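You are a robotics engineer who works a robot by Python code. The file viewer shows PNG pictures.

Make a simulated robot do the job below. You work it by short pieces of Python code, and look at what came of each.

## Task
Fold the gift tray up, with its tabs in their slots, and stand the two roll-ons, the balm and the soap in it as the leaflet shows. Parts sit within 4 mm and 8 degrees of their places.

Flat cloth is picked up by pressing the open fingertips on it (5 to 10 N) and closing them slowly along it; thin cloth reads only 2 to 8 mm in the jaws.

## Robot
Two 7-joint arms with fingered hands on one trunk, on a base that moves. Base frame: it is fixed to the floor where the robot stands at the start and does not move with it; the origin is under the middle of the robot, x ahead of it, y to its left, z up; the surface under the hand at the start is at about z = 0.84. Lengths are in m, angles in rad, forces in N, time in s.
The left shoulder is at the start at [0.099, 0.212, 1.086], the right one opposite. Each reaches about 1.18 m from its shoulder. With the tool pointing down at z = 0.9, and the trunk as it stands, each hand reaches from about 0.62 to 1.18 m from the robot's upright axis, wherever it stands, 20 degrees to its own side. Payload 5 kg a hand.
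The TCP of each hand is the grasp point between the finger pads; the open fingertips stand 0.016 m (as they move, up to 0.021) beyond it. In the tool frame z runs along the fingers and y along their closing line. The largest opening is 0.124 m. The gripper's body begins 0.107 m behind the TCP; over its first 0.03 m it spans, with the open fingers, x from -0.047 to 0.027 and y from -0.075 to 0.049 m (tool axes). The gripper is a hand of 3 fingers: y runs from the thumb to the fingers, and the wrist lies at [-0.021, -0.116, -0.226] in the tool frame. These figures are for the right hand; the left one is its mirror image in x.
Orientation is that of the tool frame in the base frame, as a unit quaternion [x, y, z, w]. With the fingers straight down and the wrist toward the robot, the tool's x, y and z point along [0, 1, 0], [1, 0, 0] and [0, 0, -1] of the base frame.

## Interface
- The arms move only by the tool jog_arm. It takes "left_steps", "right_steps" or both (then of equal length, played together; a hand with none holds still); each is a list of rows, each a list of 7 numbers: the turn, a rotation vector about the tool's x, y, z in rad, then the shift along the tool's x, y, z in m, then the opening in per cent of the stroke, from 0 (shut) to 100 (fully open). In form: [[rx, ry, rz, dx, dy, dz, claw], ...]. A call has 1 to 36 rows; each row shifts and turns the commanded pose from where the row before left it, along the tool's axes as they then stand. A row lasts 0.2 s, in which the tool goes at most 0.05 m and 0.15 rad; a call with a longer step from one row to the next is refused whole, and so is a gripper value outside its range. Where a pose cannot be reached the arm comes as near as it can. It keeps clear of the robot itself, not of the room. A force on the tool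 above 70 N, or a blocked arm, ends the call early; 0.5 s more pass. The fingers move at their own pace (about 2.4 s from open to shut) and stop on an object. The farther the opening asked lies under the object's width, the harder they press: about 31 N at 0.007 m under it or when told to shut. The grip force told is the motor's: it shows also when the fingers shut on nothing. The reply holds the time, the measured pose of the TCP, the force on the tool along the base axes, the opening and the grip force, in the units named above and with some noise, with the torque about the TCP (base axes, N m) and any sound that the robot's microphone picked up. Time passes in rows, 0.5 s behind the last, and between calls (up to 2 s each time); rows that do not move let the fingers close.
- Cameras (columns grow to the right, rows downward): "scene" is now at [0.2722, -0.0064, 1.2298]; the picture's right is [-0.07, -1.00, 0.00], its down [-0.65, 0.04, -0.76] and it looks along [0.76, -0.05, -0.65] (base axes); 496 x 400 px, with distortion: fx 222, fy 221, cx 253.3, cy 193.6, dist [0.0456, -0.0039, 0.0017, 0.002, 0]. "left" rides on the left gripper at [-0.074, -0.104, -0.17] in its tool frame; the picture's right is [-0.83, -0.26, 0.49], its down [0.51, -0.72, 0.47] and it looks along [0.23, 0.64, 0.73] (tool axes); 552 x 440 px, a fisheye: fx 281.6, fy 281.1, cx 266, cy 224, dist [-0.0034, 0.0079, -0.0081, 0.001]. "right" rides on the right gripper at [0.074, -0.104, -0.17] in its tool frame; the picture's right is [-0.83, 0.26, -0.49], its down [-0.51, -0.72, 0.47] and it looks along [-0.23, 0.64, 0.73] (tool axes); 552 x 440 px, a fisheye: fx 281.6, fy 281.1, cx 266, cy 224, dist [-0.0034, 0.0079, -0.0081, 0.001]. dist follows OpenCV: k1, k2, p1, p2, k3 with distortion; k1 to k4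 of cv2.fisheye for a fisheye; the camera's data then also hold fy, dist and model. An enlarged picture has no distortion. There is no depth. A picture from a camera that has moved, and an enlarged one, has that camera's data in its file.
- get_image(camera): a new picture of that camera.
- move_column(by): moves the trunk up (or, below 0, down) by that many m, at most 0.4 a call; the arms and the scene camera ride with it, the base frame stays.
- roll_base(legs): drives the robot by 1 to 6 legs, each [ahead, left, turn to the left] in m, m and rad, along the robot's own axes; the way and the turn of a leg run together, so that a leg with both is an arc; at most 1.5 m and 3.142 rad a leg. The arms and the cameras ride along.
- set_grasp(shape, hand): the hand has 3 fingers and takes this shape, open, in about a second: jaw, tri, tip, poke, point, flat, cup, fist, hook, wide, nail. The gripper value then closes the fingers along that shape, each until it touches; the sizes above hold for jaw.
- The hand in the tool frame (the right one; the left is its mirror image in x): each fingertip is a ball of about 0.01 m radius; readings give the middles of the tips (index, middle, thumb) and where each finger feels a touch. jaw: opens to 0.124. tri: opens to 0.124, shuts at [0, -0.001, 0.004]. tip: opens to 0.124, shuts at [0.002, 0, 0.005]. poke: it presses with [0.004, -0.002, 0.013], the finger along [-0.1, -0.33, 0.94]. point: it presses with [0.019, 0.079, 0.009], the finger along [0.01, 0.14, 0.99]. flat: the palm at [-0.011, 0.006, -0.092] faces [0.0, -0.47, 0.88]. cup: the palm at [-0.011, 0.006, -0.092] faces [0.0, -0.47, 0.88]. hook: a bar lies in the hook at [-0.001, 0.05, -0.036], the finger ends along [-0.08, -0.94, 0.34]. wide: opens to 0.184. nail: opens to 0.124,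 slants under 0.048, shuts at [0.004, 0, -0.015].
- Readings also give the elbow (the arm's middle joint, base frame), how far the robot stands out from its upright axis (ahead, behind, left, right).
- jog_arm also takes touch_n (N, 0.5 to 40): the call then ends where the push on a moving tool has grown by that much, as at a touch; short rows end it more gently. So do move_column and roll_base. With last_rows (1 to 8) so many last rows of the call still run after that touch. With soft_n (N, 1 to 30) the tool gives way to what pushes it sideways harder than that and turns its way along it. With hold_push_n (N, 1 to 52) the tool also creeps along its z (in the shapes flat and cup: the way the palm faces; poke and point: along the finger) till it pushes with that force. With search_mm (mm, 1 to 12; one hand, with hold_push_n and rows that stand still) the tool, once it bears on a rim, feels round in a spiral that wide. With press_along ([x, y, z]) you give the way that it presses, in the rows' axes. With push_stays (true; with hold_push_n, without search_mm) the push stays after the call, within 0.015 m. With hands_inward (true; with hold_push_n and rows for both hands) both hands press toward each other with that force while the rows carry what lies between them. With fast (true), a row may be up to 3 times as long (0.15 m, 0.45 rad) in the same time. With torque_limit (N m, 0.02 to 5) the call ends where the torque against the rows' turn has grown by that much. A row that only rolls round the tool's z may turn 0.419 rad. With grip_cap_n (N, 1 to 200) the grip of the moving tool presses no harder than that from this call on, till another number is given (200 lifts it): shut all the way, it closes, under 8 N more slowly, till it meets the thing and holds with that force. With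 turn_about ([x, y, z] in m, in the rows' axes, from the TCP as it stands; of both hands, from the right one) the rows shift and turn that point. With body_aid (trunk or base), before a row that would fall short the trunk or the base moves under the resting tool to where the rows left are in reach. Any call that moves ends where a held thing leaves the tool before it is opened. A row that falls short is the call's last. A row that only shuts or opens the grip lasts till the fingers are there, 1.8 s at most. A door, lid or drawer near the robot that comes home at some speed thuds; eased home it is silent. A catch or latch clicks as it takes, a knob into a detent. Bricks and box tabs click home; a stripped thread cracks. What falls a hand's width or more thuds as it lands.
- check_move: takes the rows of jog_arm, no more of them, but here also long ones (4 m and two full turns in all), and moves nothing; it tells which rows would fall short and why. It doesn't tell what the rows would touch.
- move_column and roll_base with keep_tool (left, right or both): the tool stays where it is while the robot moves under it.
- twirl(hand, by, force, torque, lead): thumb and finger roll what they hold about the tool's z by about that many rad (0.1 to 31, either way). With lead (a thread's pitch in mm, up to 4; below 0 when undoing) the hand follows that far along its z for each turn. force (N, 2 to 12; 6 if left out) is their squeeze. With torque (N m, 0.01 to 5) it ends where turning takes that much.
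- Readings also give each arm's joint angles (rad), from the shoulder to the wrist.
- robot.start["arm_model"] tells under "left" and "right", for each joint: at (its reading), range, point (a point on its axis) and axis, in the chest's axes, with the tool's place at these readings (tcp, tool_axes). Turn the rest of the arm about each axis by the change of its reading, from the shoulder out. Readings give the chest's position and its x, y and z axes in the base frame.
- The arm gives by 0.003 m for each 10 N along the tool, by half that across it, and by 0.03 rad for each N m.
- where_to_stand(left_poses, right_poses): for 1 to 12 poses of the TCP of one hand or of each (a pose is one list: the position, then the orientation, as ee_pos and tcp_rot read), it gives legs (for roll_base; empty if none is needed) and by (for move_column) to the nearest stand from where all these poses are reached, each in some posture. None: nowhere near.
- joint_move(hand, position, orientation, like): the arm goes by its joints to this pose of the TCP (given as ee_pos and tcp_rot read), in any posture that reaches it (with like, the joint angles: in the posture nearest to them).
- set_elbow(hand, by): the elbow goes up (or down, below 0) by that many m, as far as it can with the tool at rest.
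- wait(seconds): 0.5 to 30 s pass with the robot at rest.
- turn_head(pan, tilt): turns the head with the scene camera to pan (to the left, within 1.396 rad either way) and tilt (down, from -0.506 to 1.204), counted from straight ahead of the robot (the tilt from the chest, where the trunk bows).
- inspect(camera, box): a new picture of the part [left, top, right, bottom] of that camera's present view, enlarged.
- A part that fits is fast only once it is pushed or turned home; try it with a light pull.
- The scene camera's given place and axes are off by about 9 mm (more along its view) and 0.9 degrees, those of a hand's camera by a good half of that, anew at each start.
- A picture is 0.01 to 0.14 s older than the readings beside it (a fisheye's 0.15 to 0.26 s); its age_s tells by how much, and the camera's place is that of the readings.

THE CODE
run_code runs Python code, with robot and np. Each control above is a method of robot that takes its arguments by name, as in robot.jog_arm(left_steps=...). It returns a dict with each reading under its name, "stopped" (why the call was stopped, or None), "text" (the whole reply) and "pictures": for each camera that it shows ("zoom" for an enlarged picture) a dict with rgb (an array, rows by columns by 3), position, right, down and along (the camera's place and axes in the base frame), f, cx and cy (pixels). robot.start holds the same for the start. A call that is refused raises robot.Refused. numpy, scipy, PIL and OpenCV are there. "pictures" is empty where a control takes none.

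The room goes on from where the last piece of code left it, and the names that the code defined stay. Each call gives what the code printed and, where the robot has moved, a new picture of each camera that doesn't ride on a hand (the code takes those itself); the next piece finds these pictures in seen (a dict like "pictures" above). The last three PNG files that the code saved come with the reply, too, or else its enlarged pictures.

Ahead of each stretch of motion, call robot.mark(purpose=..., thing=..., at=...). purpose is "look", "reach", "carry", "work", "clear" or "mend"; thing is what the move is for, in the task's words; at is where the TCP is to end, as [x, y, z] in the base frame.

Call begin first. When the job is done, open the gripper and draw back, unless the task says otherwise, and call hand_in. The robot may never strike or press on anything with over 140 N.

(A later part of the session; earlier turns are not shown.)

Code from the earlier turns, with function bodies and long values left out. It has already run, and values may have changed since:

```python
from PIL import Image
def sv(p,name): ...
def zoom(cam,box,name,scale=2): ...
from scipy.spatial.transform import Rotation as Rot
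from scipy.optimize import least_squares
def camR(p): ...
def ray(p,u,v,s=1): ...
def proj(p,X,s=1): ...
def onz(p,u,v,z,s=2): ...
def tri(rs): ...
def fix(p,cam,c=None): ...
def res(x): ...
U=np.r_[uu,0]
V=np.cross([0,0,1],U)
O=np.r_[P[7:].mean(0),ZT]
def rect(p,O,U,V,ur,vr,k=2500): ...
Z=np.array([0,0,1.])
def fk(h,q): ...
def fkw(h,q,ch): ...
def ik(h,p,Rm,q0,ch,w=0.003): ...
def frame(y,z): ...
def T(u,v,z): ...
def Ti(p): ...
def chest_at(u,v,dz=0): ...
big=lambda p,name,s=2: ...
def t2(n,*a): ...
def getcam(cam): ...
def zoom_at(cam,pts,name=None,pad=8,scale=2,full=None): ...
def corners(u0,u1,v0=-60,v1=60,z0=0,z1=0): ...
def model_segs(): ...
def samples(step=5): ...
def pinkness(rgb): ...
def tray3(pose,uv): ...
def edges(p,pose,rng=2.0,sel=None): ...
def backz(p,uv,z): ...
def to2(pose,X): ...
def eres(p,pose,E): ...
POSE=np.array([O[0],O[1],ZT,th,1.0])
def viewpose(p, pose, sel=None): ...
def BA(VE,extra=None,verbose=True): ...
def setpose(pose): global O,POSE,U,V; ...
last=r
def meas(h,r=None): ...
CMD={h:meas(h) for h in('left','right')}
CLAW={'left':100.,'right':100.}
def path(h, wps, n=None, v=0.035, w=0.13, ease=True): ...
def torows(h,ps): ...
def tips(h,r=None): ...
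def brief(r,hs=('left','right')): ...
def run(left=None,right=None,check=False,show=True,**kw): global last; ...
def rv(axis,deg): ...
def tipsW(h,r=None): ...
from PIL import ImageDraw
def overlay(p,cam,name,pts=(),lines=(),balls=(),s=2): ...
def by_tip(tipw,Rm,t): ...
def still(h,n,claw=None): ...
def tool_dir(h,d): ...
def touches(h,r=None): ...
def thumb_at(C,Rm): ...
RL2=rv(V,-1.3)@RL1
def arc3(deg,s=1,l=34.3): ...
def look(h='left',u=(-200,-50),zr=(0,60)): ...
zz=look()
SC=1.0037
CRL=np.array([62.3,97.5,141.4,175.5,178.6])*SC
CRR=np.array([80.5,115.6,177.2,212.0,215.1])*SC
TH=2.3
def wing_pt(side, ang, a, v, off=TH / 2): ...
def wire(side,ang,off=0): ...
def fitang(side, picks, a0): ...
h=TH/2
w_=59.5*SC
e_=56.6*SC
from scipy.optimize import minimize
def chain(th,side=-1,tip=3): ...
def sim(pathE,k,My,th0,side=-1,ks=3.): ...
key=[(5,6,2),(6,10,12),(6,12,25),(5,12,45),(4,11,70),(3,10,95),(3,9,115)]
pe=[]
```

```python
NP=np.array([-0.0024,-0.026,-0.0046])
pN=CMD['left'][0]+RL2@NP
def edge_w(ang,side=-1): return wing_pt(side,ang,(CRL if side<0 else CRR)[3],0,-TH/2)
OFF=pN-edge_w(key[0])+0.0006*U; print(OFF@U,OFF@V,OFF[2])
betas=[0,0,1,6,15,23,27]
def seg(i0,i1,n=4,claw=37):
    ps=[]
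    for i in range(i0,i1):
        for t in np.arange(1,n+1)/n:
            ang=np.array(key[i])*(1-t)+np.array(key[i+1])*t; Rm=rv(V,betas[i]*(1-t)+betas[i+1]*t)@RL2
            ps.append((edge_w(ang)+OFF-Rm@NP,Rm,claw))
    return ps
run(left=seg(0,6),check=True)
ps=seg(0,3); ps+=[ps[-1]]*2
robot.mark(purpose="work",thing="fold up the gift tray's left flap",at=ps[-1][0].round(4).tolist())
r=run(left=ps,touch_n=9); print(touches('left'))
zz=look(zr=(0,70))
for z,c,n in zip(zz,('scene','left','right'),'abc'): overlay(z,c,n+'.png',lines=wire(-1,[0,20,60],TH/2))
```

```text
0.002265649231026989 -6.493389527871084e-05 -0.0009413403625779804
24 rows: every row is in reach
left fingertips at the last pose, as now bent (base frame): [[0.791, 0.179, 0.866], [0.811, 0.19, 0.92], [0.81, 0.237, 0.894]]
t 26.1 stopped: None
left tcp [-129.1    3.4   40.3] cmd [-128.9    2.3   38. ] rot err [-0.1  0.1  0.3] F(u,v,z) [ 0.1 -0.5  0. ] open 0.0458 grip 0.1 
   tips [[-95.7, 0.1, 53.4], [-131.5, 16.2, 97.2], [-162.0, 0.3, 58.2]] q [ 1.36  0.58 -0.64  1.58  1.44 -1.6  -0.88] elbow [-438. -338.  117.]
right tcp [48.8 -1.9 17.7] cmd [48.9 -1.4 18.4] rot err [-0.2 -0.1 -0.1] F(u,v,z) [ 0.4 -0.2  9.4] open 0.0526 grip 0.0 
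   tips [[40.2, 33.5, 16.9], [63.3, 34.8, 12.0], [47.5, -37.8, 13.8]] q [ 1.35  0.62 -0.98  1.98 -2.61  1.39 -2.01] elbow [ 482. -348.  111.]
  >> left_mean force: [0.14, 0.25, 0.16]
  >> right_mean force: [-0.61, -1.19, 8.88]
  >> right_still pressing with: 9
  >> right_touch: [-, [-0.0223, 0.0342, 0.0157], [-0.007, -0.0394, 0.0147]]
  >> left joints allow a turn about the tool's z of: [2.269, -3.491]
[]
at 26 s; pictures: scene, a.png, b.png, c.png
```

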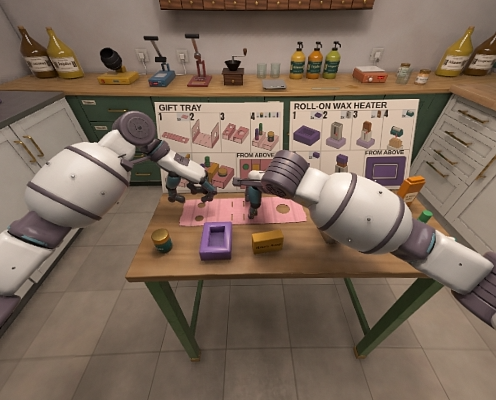

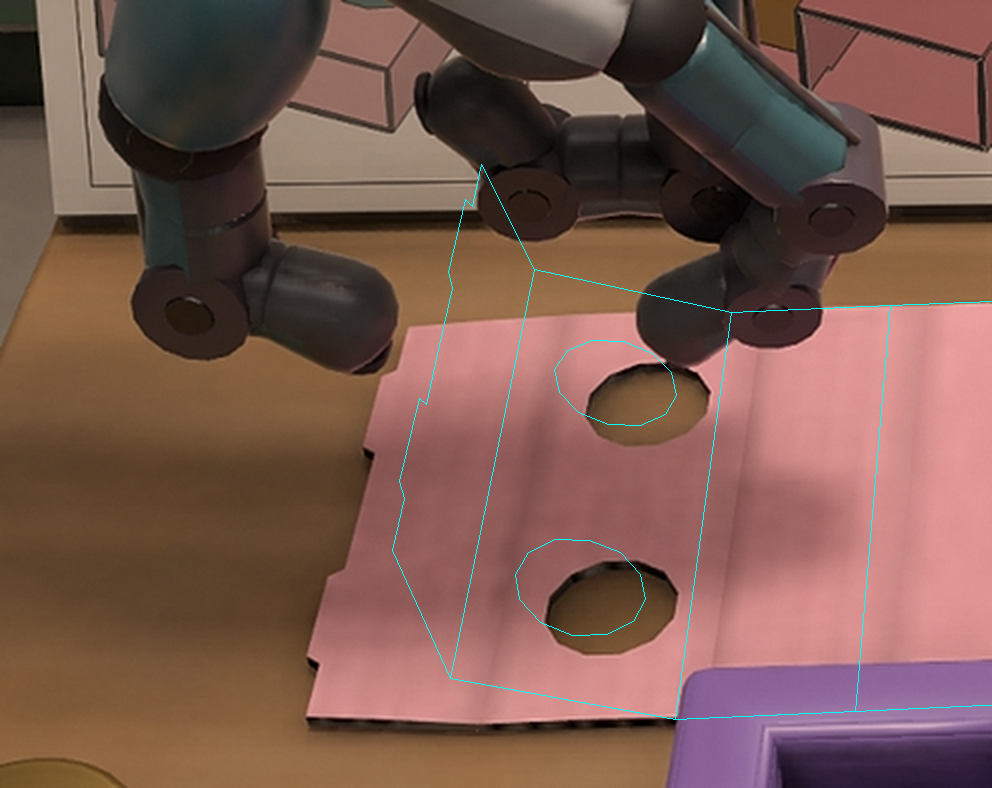

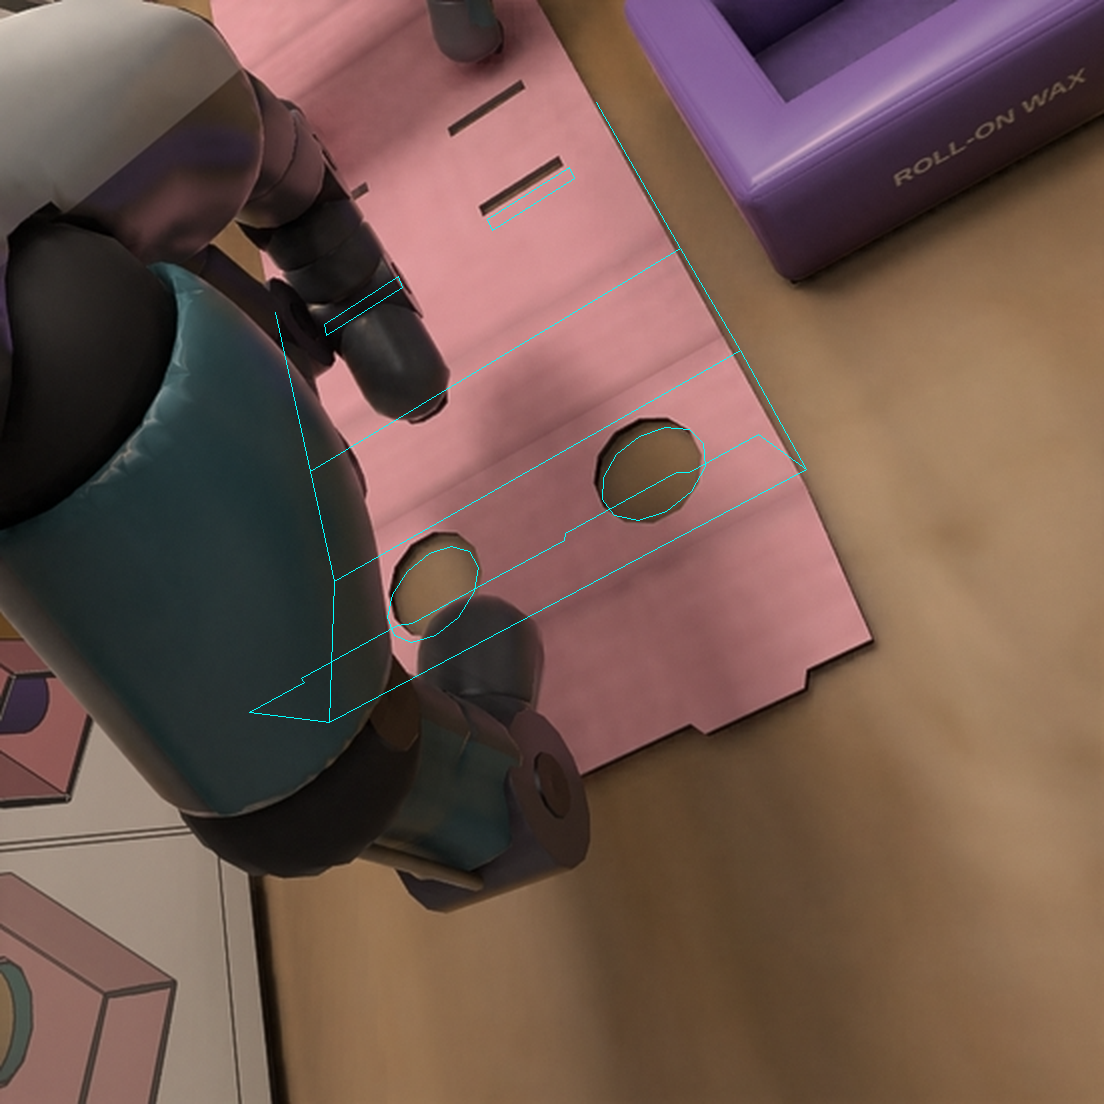

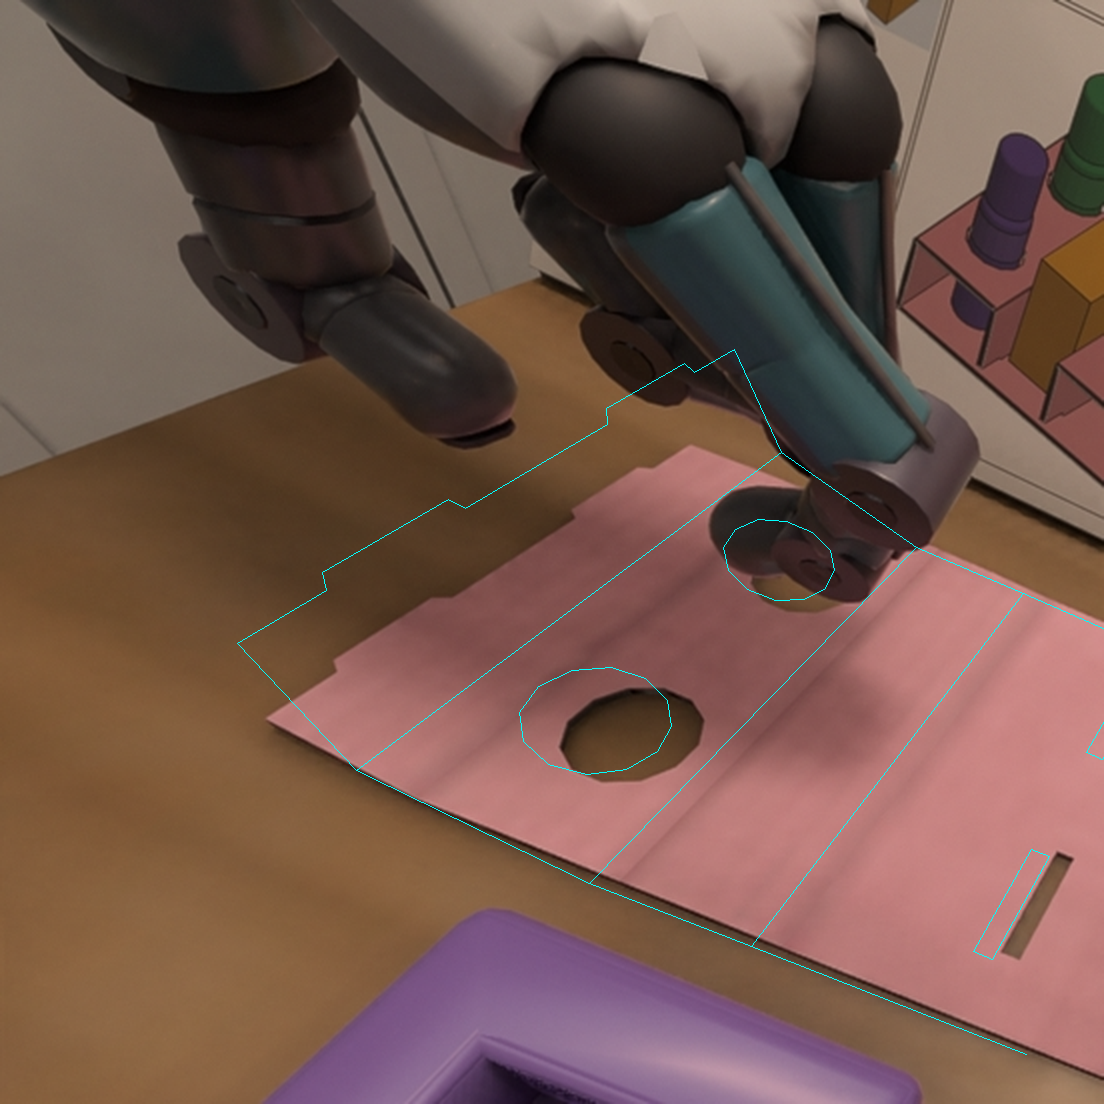

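```python
z=zoom_at('left',tipsW('right')[[2]],pad=22); overlay(z,'left','a.png',balls=tipsW('right'))
z=zoom_at('right',tipsW('right'),pad=35); overlay(z,'right','b.png',balls=tipsW('right'))
z=zoom_at('scene',tipsW('right'),pad=10); overlay(z,'scene','c.png',balls=tipsW('right'))
def relocate(specs,sel=None,guess=None):
    out=[]
    for cam,rg in specs:
        z=zoom_at(cam,corners(*rg),pad=4); p=fix(z,cam)
        q,E,e=viewpose(p,POSE if guess is None else guess,sel)
        s=least_squares(lambda x:eres(p,np.r_[x[0],x[1],POSE[2],x[2],POSE[4]],E),q[[0,1,3]],loss='soft_l1',f_scale=0.3,x_scale=0.001)
        print(cam,len(E),round(float(np.std(s.fun)),2),Ti([s.x[0],s.x[1],POSE[2]]).round(1),round(np.degrees(s.x[2]-POSE[3]),2)); out.append(s.x)
    return np.array(out)
o=relocate([('scene',(-185,20)),('scene',(10,225)),('left',(-185,20)),('right',(-130,30))])
```

```text
scene 125 0.37 [ 6.9 -0.6  0. ] -0.82
scene 106 0.3 [ 6.7 -0.5  0. ] -0.7
left 87 0.38 [7.3 0.7 0. ] -0.71
right 127 0.48 [5.8 1.8 0. ] -0.48
at 26 s; pictures: a.png, b.png, c.png
```

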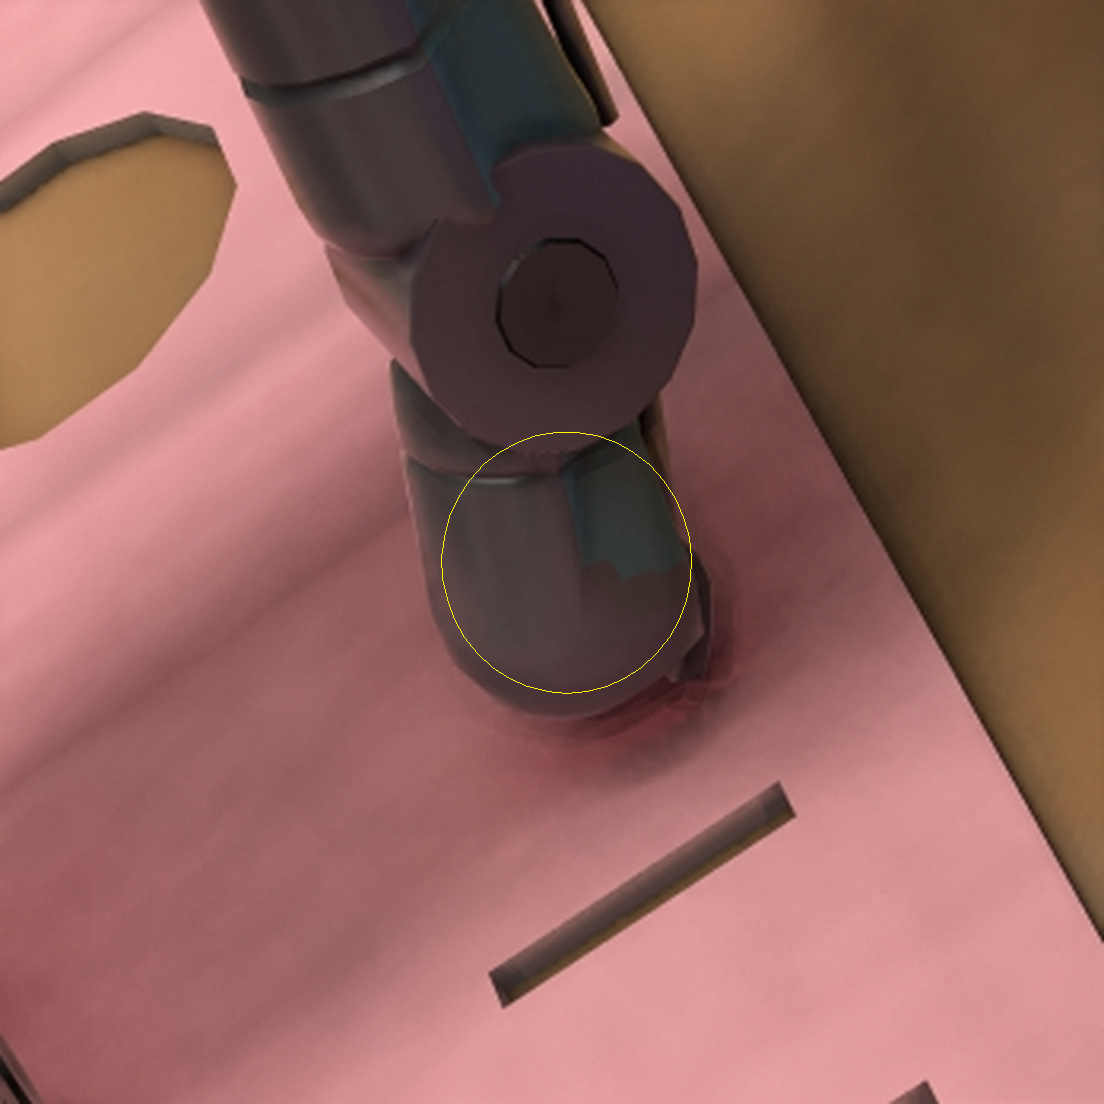

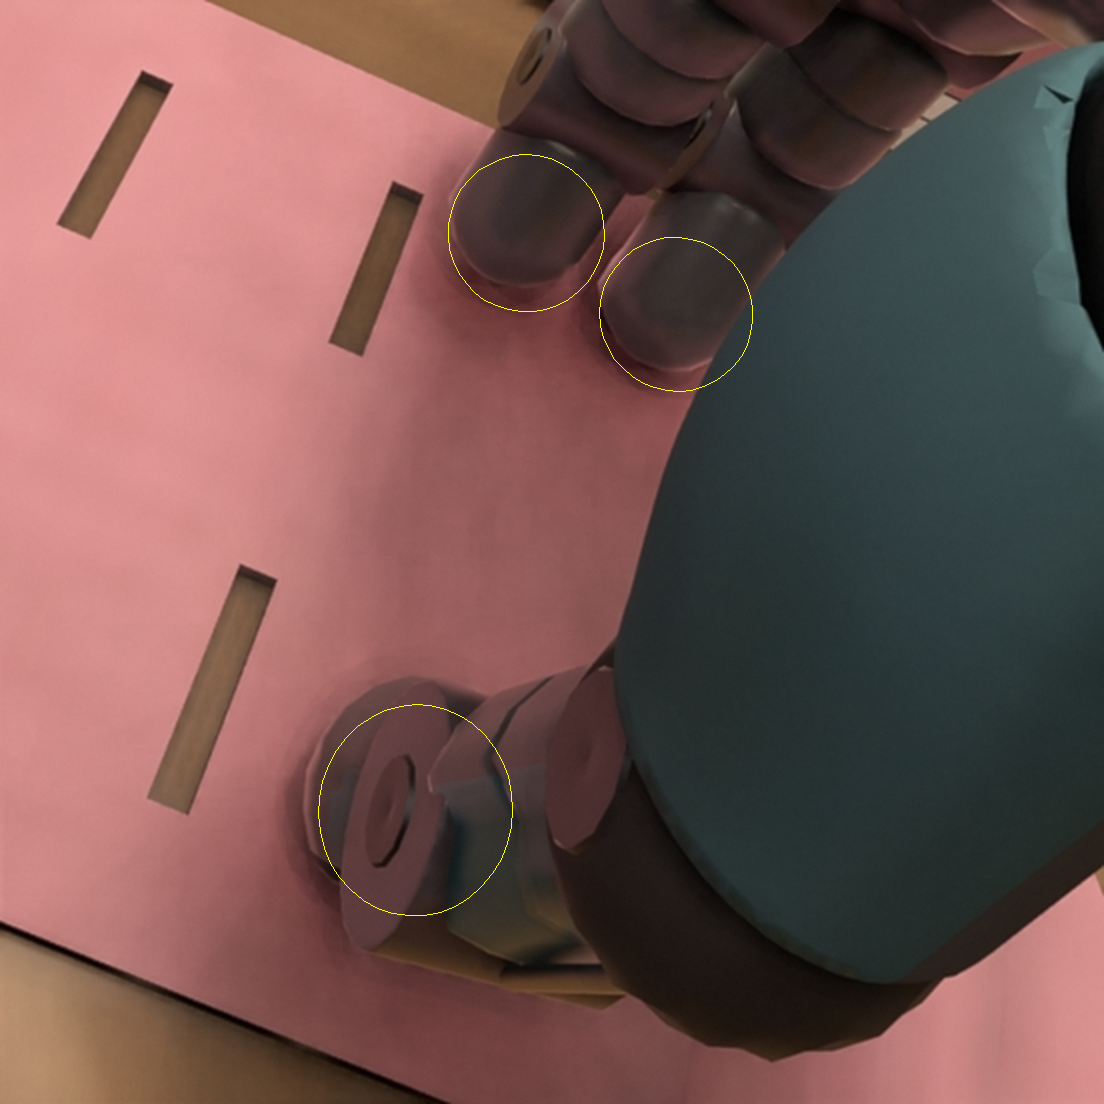

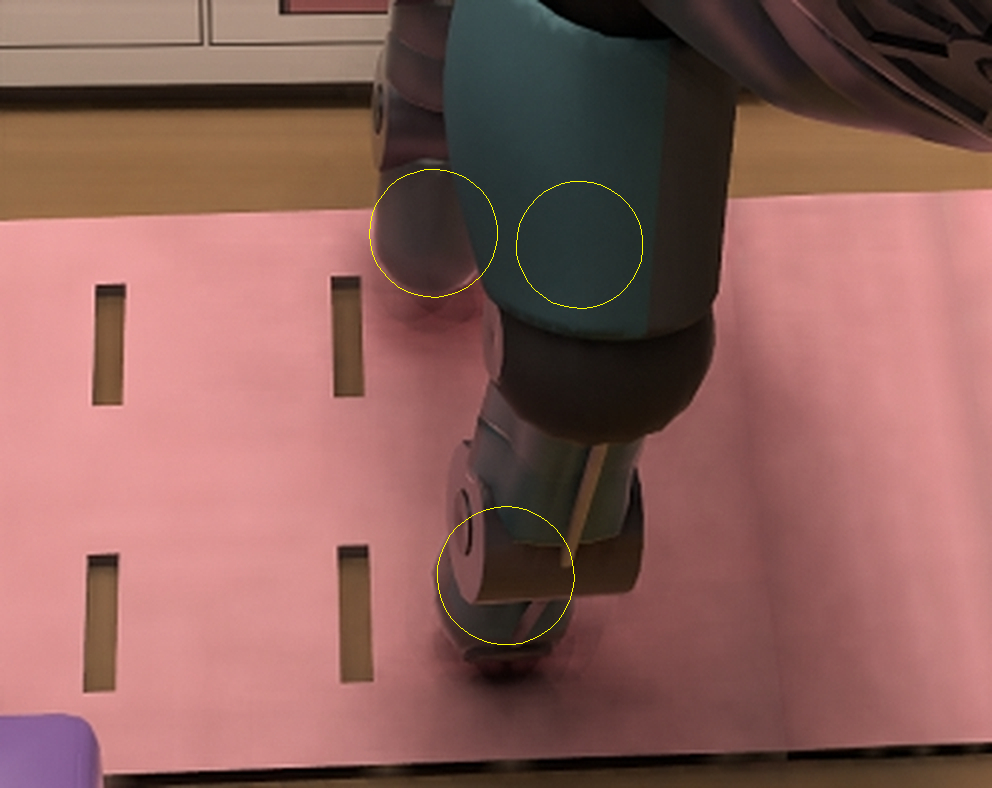

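```python
m=o.mean(0); setpose([m[0],m[1],POSE[2],m[2],POSE[4]])
Ls=getcam('left'); Ss=getcam('scene')
za_=zoom_at('scene',[T(-300,-240,0),T(-300,130,0),T(0,130,0),T(0,-240,0)],pad=2)
def grid(im,ur,vr,k,step=50):
    im=Image.fromarray(im); d=ImageDraw.Draw(im)
    for u in range(int(np.ceil(ur[0]/step))*step,int(ur[1]),step): x=(u-ur[0])*k; d.line([x,0,x,im.height],fill=(0,255,255)); d.text((x+2,2),str(u))
    for v in range(int(np.ceil(vr[0]/step))*step,int(vr[1]),step): y=(vr[1]-v)*k; d.line([0,y,im.width,y],fill=(0,255,255)); d.text((2,y+2),str(v))
    return im
def top(p,cam,ur,vr,z=0,k=2.5,step=50): return grid(rect(fix(p,cam),O+Z*z/1000,U,V,np.array(ur)/1000,np.array(vr)/1000,k*1000),ur,vr,k,step)
top(za_,'scene',(-320,30),(-240,130),-TH).save('a.png'); top(Ls,'left',(-320,30),(-240,130),-TH).save('b.png')
```

```text
at 26 s; pictures: a.png, b.png
```

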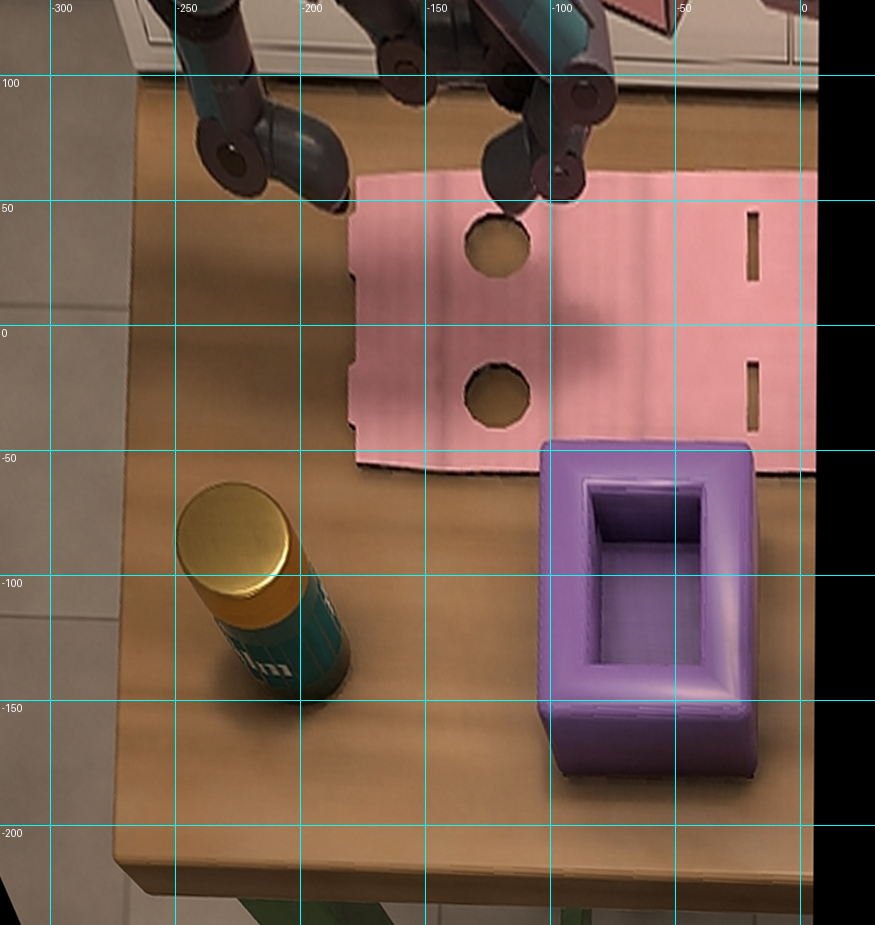

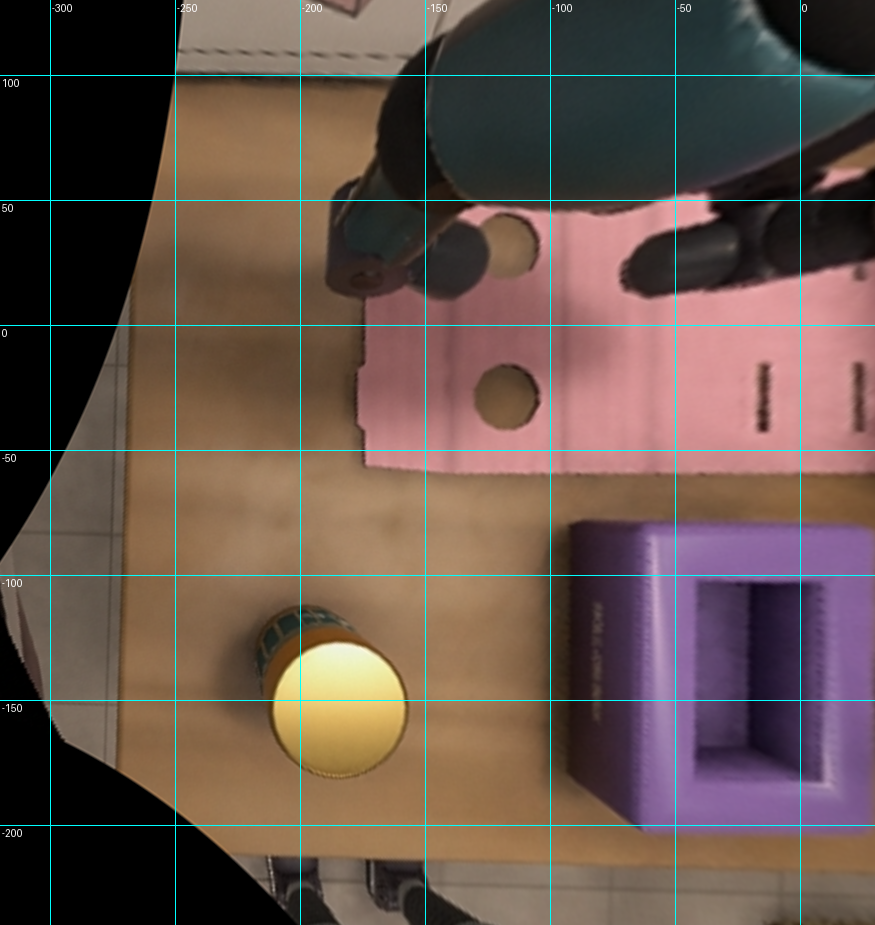

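```python
robot.mark(purpose="mend",thing="gift tray's left flap",at=T(-340,0,22).round(4).tolist())
r=robot.set_grasp(shape="jaw",hand="left"); last=r; CLAW['left']=100.
CMD['left']=meas('left'); CMD['right']=meas('right'); brief(r)
def leanL(b): return rv(V,b)@frame(U,-Z)
tw=tipsW('right'); ax=tw[1]-tw[2]; ax[2]=0; ax/=np.linalg.norm(ax); cen=(tw[1]+tw[2])/2
p0,R0=CMD['right']; Rr=rv(ax,18); p1=cen+Rr@(p0-cen)-0.127*U+0.0006*Z
print(Ti(p1),(Rr@R0)[:,2]@U)
N_=17
pr_=[]
for k in range(N_):
    s=np.clip((k-1)/(N_-2),0,1); s=0.5*s+0.5*(3*s*s-2*s**3); Rr=rv(ax,18*s)
    pr_.append((cen+Rr@(p0-cen)-0.127*U*s+0.0006*Z*min(1,k/2),Rr@R0,42))
pl_=path('left',[(T(-255,0,62),leanL(-22),70),(T(-345,0,24),leanL(-60),52)],n=N_)
run(pl_,pr_,check=True)
for k in range(0,N_,2):
    p,Rm,c=pl_[k]; print(Ti(p+Rm@[0,-(c*.00062+.01),.003]).round(),Ti(p+Rm@[0,(c*.00062+.01),.003]).round(),Ti(pr_[k][0]).round())
```

```text
t 27.0 stopped: None
left tcp [-135.6    1.9   38.9] cmd [-135.6    1.9   38.9] rot err [0. 0. 0.] F(u,v,z) [-0.   0.7  1.3] open 0.1166 grip 0.1 
   tips [[-66.7, -5.5, 31.6], [-73.4, 18.5, 31.9], [-207.0, -0.4, 37.6]] q [ 1.36  0.58 -0.64  1.58  1.44 -1.6  -0.88] elbow [-441. -344.  117.]
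right tcp [41.2 -0.3 18.6] cmd [41.2 -0.3 18.6] rot err [0. 0. 0.] F(u,v,z) [-0.   0.4  7.2] open 0.0529 grip 0.1 
   tips [[32.1, 34.9, 17.8], [55.2, 36.6, 12.9], [41.9, -36.7, 14.7]] q [ 1.35  0.62 -0.98  1.98 -2.61  1.38 -2.  ] elbow [ 480. -341.  110.]
  >> right_still pressing with: 9
  >> right_touch: [-, [-0.0212, 0.0335, 0.0162], [-0.0082, -0.0394, 0.0147]]
[-84.0064  -0.6638  21.1849] -0.4944123764094904
17 rows: every row is in reach
left fingertips at the last pose, as now bent (base frame): [[0.862, 0.407, 0.924], [0.884, 0.399, 0.924], [0.894, 0.473, 0.804]]
right fingertips at the last pose, as now bent (base frame): [[0.833, 0.192, 0.862], [0.828, 0.171, 0.851], [0.763, 0.208, 0.852]]
[-219.    1.   39.] [-79.   3.  40.] [41. -0. 19.]
[-248.    0.   41.] [-117.    2.   56.] [36. -0. 19.]
[-277.    0.   42.] [-160.    1.   70.] [22. -0. 20.]
[-302.   -0.   40.] [-202.    0.   79.] [ 4. -0. 20.]
[-323.   -0.   32.] [-235.   -0.   83.] [-16.  -0.  20.]
[-341.   -0.   22.] [-266.   -0.   83.] [-37.  -1.  21.]
[-354.   -0.   10.] [-292.   -0.   78.] [-56.  -1.  21.]
[-361.   -0.   -3.] [-310.   -0.   69.] [-73.  -1.  21.]
[-364.   -0.  -14.] [-321.   -0.   59.] [-84.  -1.  21.]
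at 27 s; pictures: scene
```

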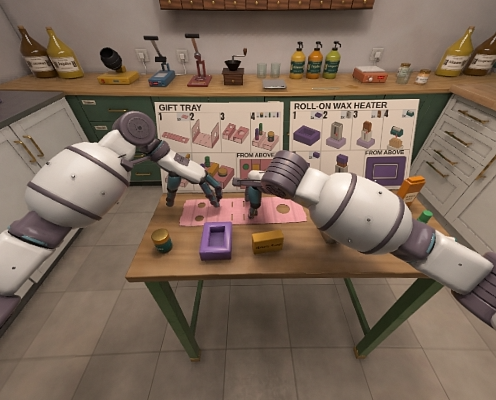

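```python
r=run(pl_,pr_); print(touches('right'))
g=POSE.copy(); g[:2]+=(-0.129*U)[:2]
z=zoom_at('scene',corners(-360,100),pad=5); overlay(z,'scene','a.png')
big(getcam('left'),'b.png'); big(getcam('right'),'c.png')
```

```text
t 33.3 stopped: None
left tcp [-343.3   -0.5   24.5] cmd [-345.   -0.   24.] rot err [ 0.1 -0.3 -0.2] F(u,v,z) [-0.9  0.1 -0.8] open 0.0633 grip 0.0 
   tips [[-318.4, -9.6, 57.6], [-318.4, 14.8, 58.7], [-361.6, 0.2, -14.7]] q [ 1.17  0.58 -0.12  0.87  2.22 -1.86 -1.54] elbow [-452. -392.   65.]
right tcp [-82.4  -0.6  20.8] cmd [-84.   -0.7  21.2] rot err [-0.   0.1 -0. ] F(u,v,z) [2.7 0.2 7. ] open 0.052 grip 0.1 
   tips [[-90.9, 34.6, 24.6], [-70.4, 36.7, 13.1], [-86.0, -37.1, 14.5]] q [ 1.26  0.46 -0.95  1.93 -2.72  1.18 -1.84] elbow [ 416. -342.   58.]
  >> right_touch: [-, [-0.021, 0.0326, 0.0156], [-0.0071, -0.0404, 0.0153]]
  >> left joints allow a turn about the tool's z of: [0.349, -4.712]
  >> right joints allow a turn about the tool's z of: [5.934, -0.873]
[None, [-71.5, 34.1, 0.3], [-84.3, -39.1, -0.0]]
at 33 s; pictures: scene, a.png, b.png, c.png
```

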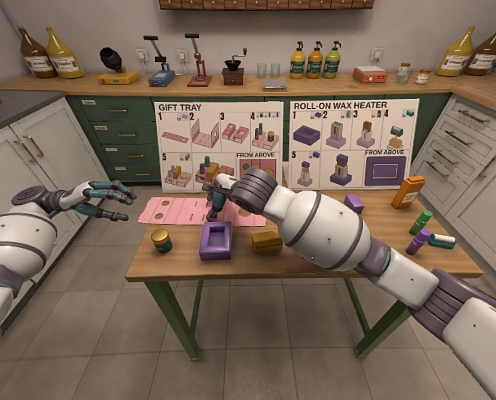

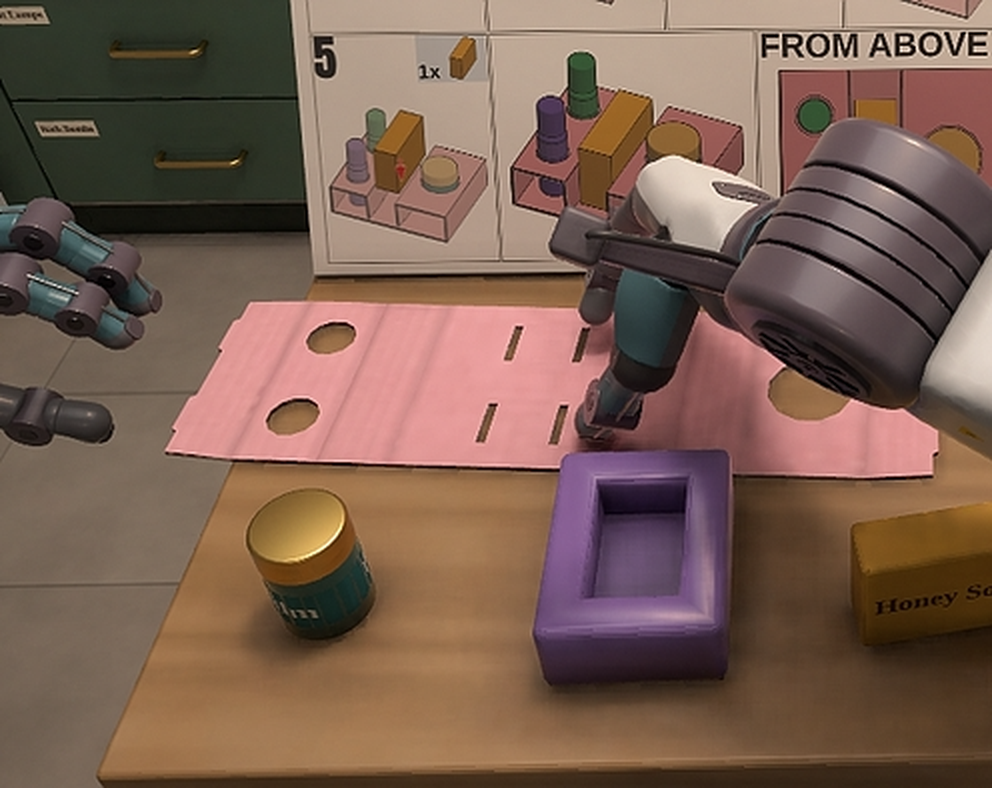

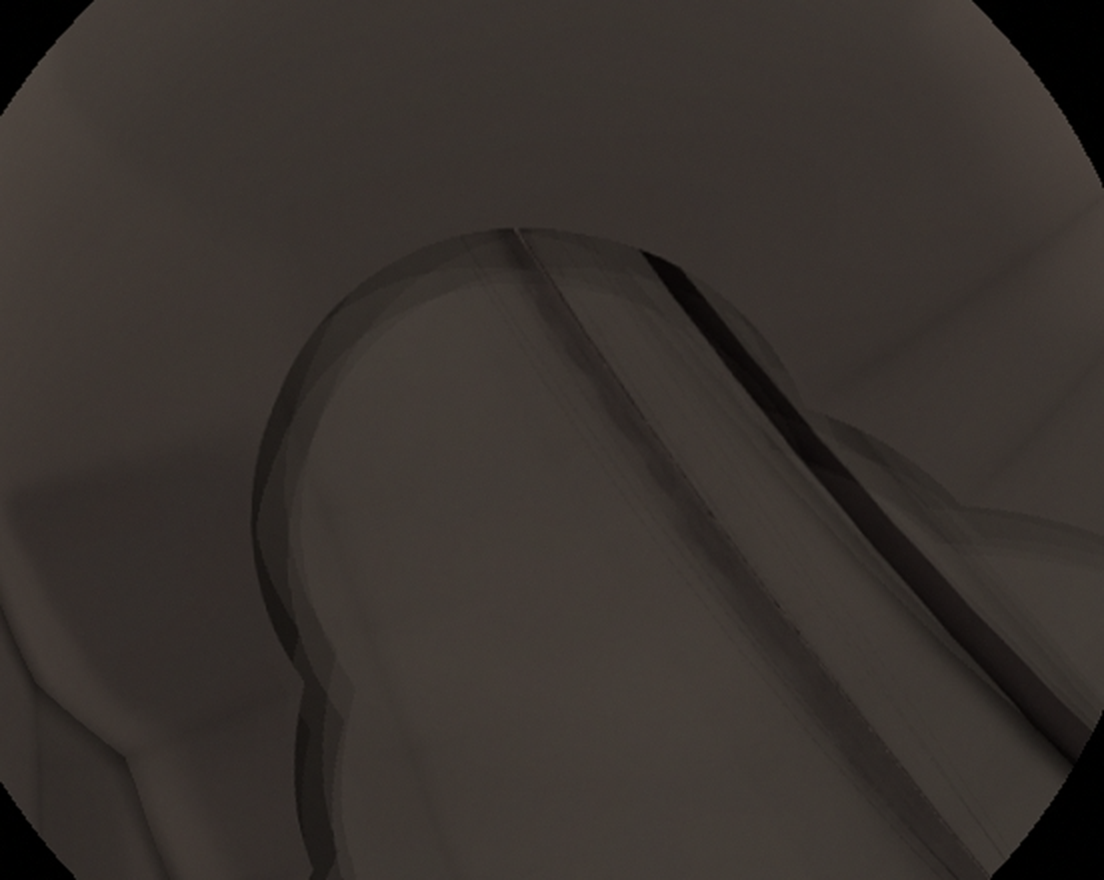

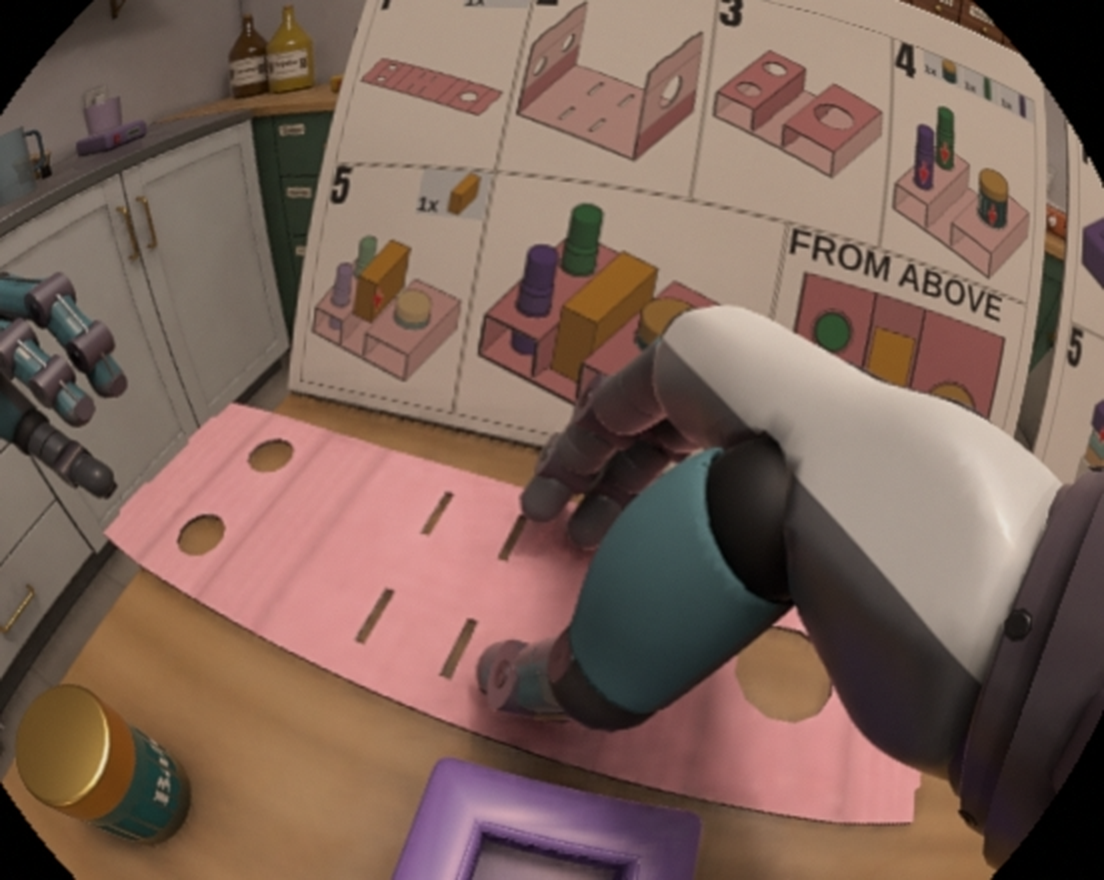

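```python
robot.mark(purpose="work",thing="hold the gift tray's floor down",at=CMD['right'][0].round(4).tolist())
r=run(right=still('right',5),hold_push_n=16,push_stays=True,press_along=tool_dir('right',-Z))
O_old,U_old,V_old=O.copy(),U.copy(),V.copy()
g=POSE.copy(); g[:2]+=(-0.126*U)[:2]; setpose(g)
o=relocate([('scene',(-185,30)),('right',(-185,-20)),('right',(-70,30))])
```

```text
t 34.9 stopped: None
left tcp [-343.3   -0.8   24.5] cmd [-345.   -0.   24.] rot err [ 0.2 -0.3 -0.2] F(u,v,z) [-0.2 -0.1  0.2] open 0.0633 grip 0.1 
   tips [[-318.3, -9.9, 57.6], [-318.3, 14.5, 58.7], [-361.7, -0.1, -14.7]] q [ 1.17  0.58 -0.12  0.87  2.22 -1.86 -1.54] elbow [-452. -392.   65.]
right tcp [-82.5  -0.2  19.2] cmd [-82.5  -0.2  19.2] rot err [0. 0. 0.] F(u,v,z) [ 1.4  2.3 12.3] open 0.0462 grip 5.1 
   tips [[-91.8, 26.6, 22.8], [-72.1, 36.1, 12.3], [-84.5, -25.4, 15.6]] q [ 1.26  0.46 -0.96  1.93 -2.74  1.18 -1.84] elbow [ 415. -345.   58.]
  >> left_mean force: [-0.02, -0.22, 0.04]
  >> right_mean force: [-0.27, -1.81, 12.97]
  >> right_still pressing with: 16
  >> right_touch: [-, [-0.0195, 0.0315, 0.0152], -]
  >> right joints allow a turn about the tool's z of: [5.934, -0.873]
scene 105 0.51 [2.  3.6 0. ] -4.93
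right 128 0.27 [2.7 6.2 0. ] -4.88
right 109 0.33 [2.6 6.3 0. ] -4.8
at 35 s; pictures: scene, 144_zoom.png, 146_zoom.png, 148_zoom.png
```

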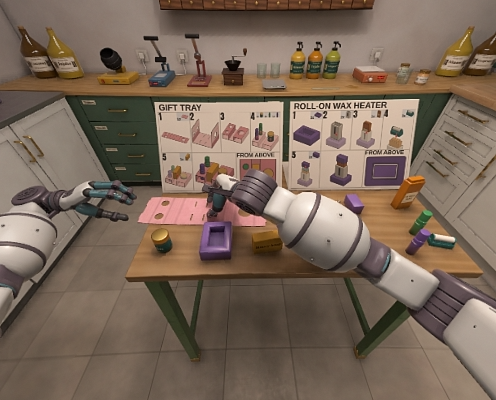

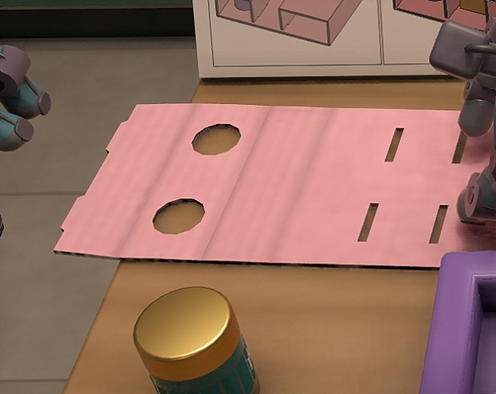

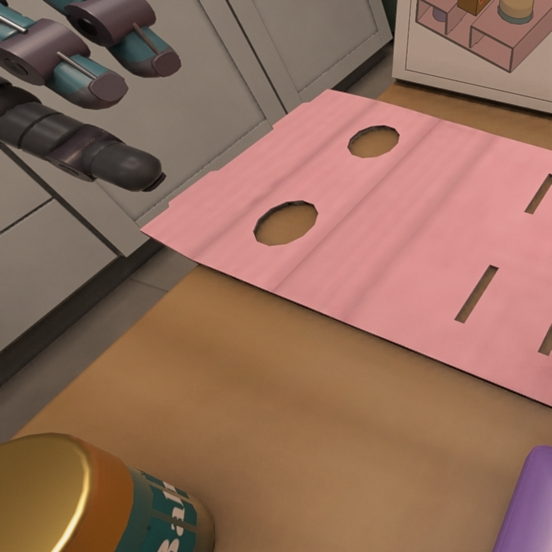

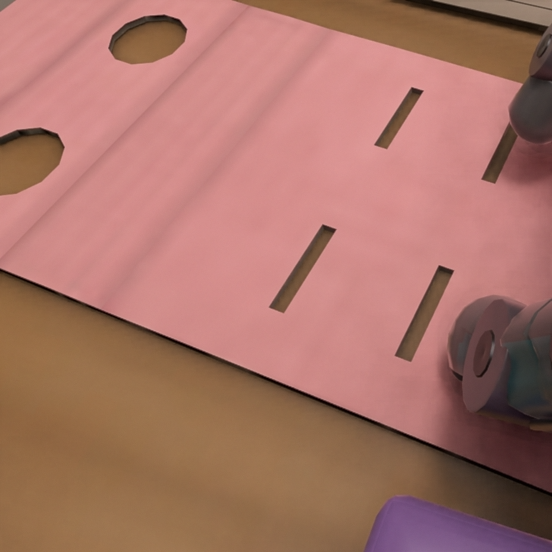

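```python
m=o.mean(0); m[:2]=(o[0,:2]+o[1:,:2].mean(0))/2; setpose([m[0],m[1],POSE[2],m[2],POSE[4]])
e1=O_old-0.268*U_old; print('table edge',Ti(e1),Ti(e1+0.03*V_old), 'left',Ti(CMD['left'][0]), tips('right'))
def flap_pose(side,ang,a,extra=0,v=0):
    # TCP and axes for a pinch at distance a beyond the outer crease
    cr=CRL if side<0 else CRR; b=sum(ang)-90+extra
    Rm=rv(V,-side*b)@frame(-side*U,-Z)
    return wing_pt(side,ang,cr[2]+a,v,0)-Rm@np.array([0,0,0.004]),Rm
p,Rm=flap_pose(-1,(0,0,30),19); print(Ti(p))
robot.mark(purpose="reach",thing="gift tray's left flap",at=p.round(4).tolist())
ps=path('left',[(p,Rm,44)],n=4)+[(p,Rm,c) for c in(36,28,20,12,4,0,0,0)]
r=run(left=ps,grip_cap_n=25); print(touches('left'))
def look2(side=-1,ang=None,cams=('scene','right'),u=None,zr=(0,70),off=TH/2):
    u=u or ((-200,0) if side<0 else (0,230)); out=[]
    for c,n in zip(cams,'abc'):
        z=zoom_at(c,corners(*u,z0=zr[0],z1=zr[1]),pad=3); overlay(z,c,n+'.png',lines=wire(side,ang,off) if ang is not None else ()); out.append(z)
    return out
zz=look2(ang=(0,0,30))
```

```text
table edge [-143.3845  -17.1625    0.    ] [-145.9313   12.7292    0.    ] left [-220.1066  -23.6993   24.    ] [[ 29.9528  24.2816  22.7921]
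 [ 48.7318  35.418   12.2551]
 [ 41.5877 -26.9391  15.6161]]
[-161.8418   -0.       10.35  ]
t 39.8 stopped: None
left tcp [-161.5   -0.4    9.5] cmd [-161.8   -0.    10.3] rot err [-0.1 -0.3 -0.4] F(u,v,z) [-1.1 -0.3  1.2] open 0.0087 grip 25.3 
   tips [[-154.1, -8.2, 16.7], [-152.7, 14.5, 17.5], [-164.0, -1.2, 2.6]] q [ 1.25  0.49 -0.18  0.78  2.16 -1.91 -1.58] elbow [-259. -389.   74.]
right tcp [41.3 -1.8 19.3] cmd [41.4 -1.6 19.2] rot err [-0.2 -0.3 -0. ] F(u,v,z) [ 1.   3.1 15.1] open 0.0479 grip 0.5 
   tips [[29.7, 31.0, 23.0], [49.3, 35.2, 13.2], [40.3, -30.3, 14.6]] q [ 1.26  0.46 -0.96  1.93 -2.74  1.17 -1.84] elbow [ 567. -305.   54.]
  >> left_mean force: [0.12, 0.14, 0.33]
  >> left_touch: [[-0.0081, 0.0034, 0.0047], [0.0148, 0.0033, 0.0038], [0.0005, -0.0002, -0.0006]]
  >> right_mean force: [2.95, -1.96, 15.91]
  >> right_still pressing with: 16
  >> right_touch: [-, [-0.0199, 0.0322, 0.0148], [-0.0049, -0.0302, 0.0148]]
  >> left joints allow a turn about the tool's z of: [0.175, -4.538]
[[-155.8, -8.6, 10.0], [-156.4, 14.3, 10.5], [-162.1, 0.1, 9.6]]
at 40 s; pictures: scene, a.png, b.png
```

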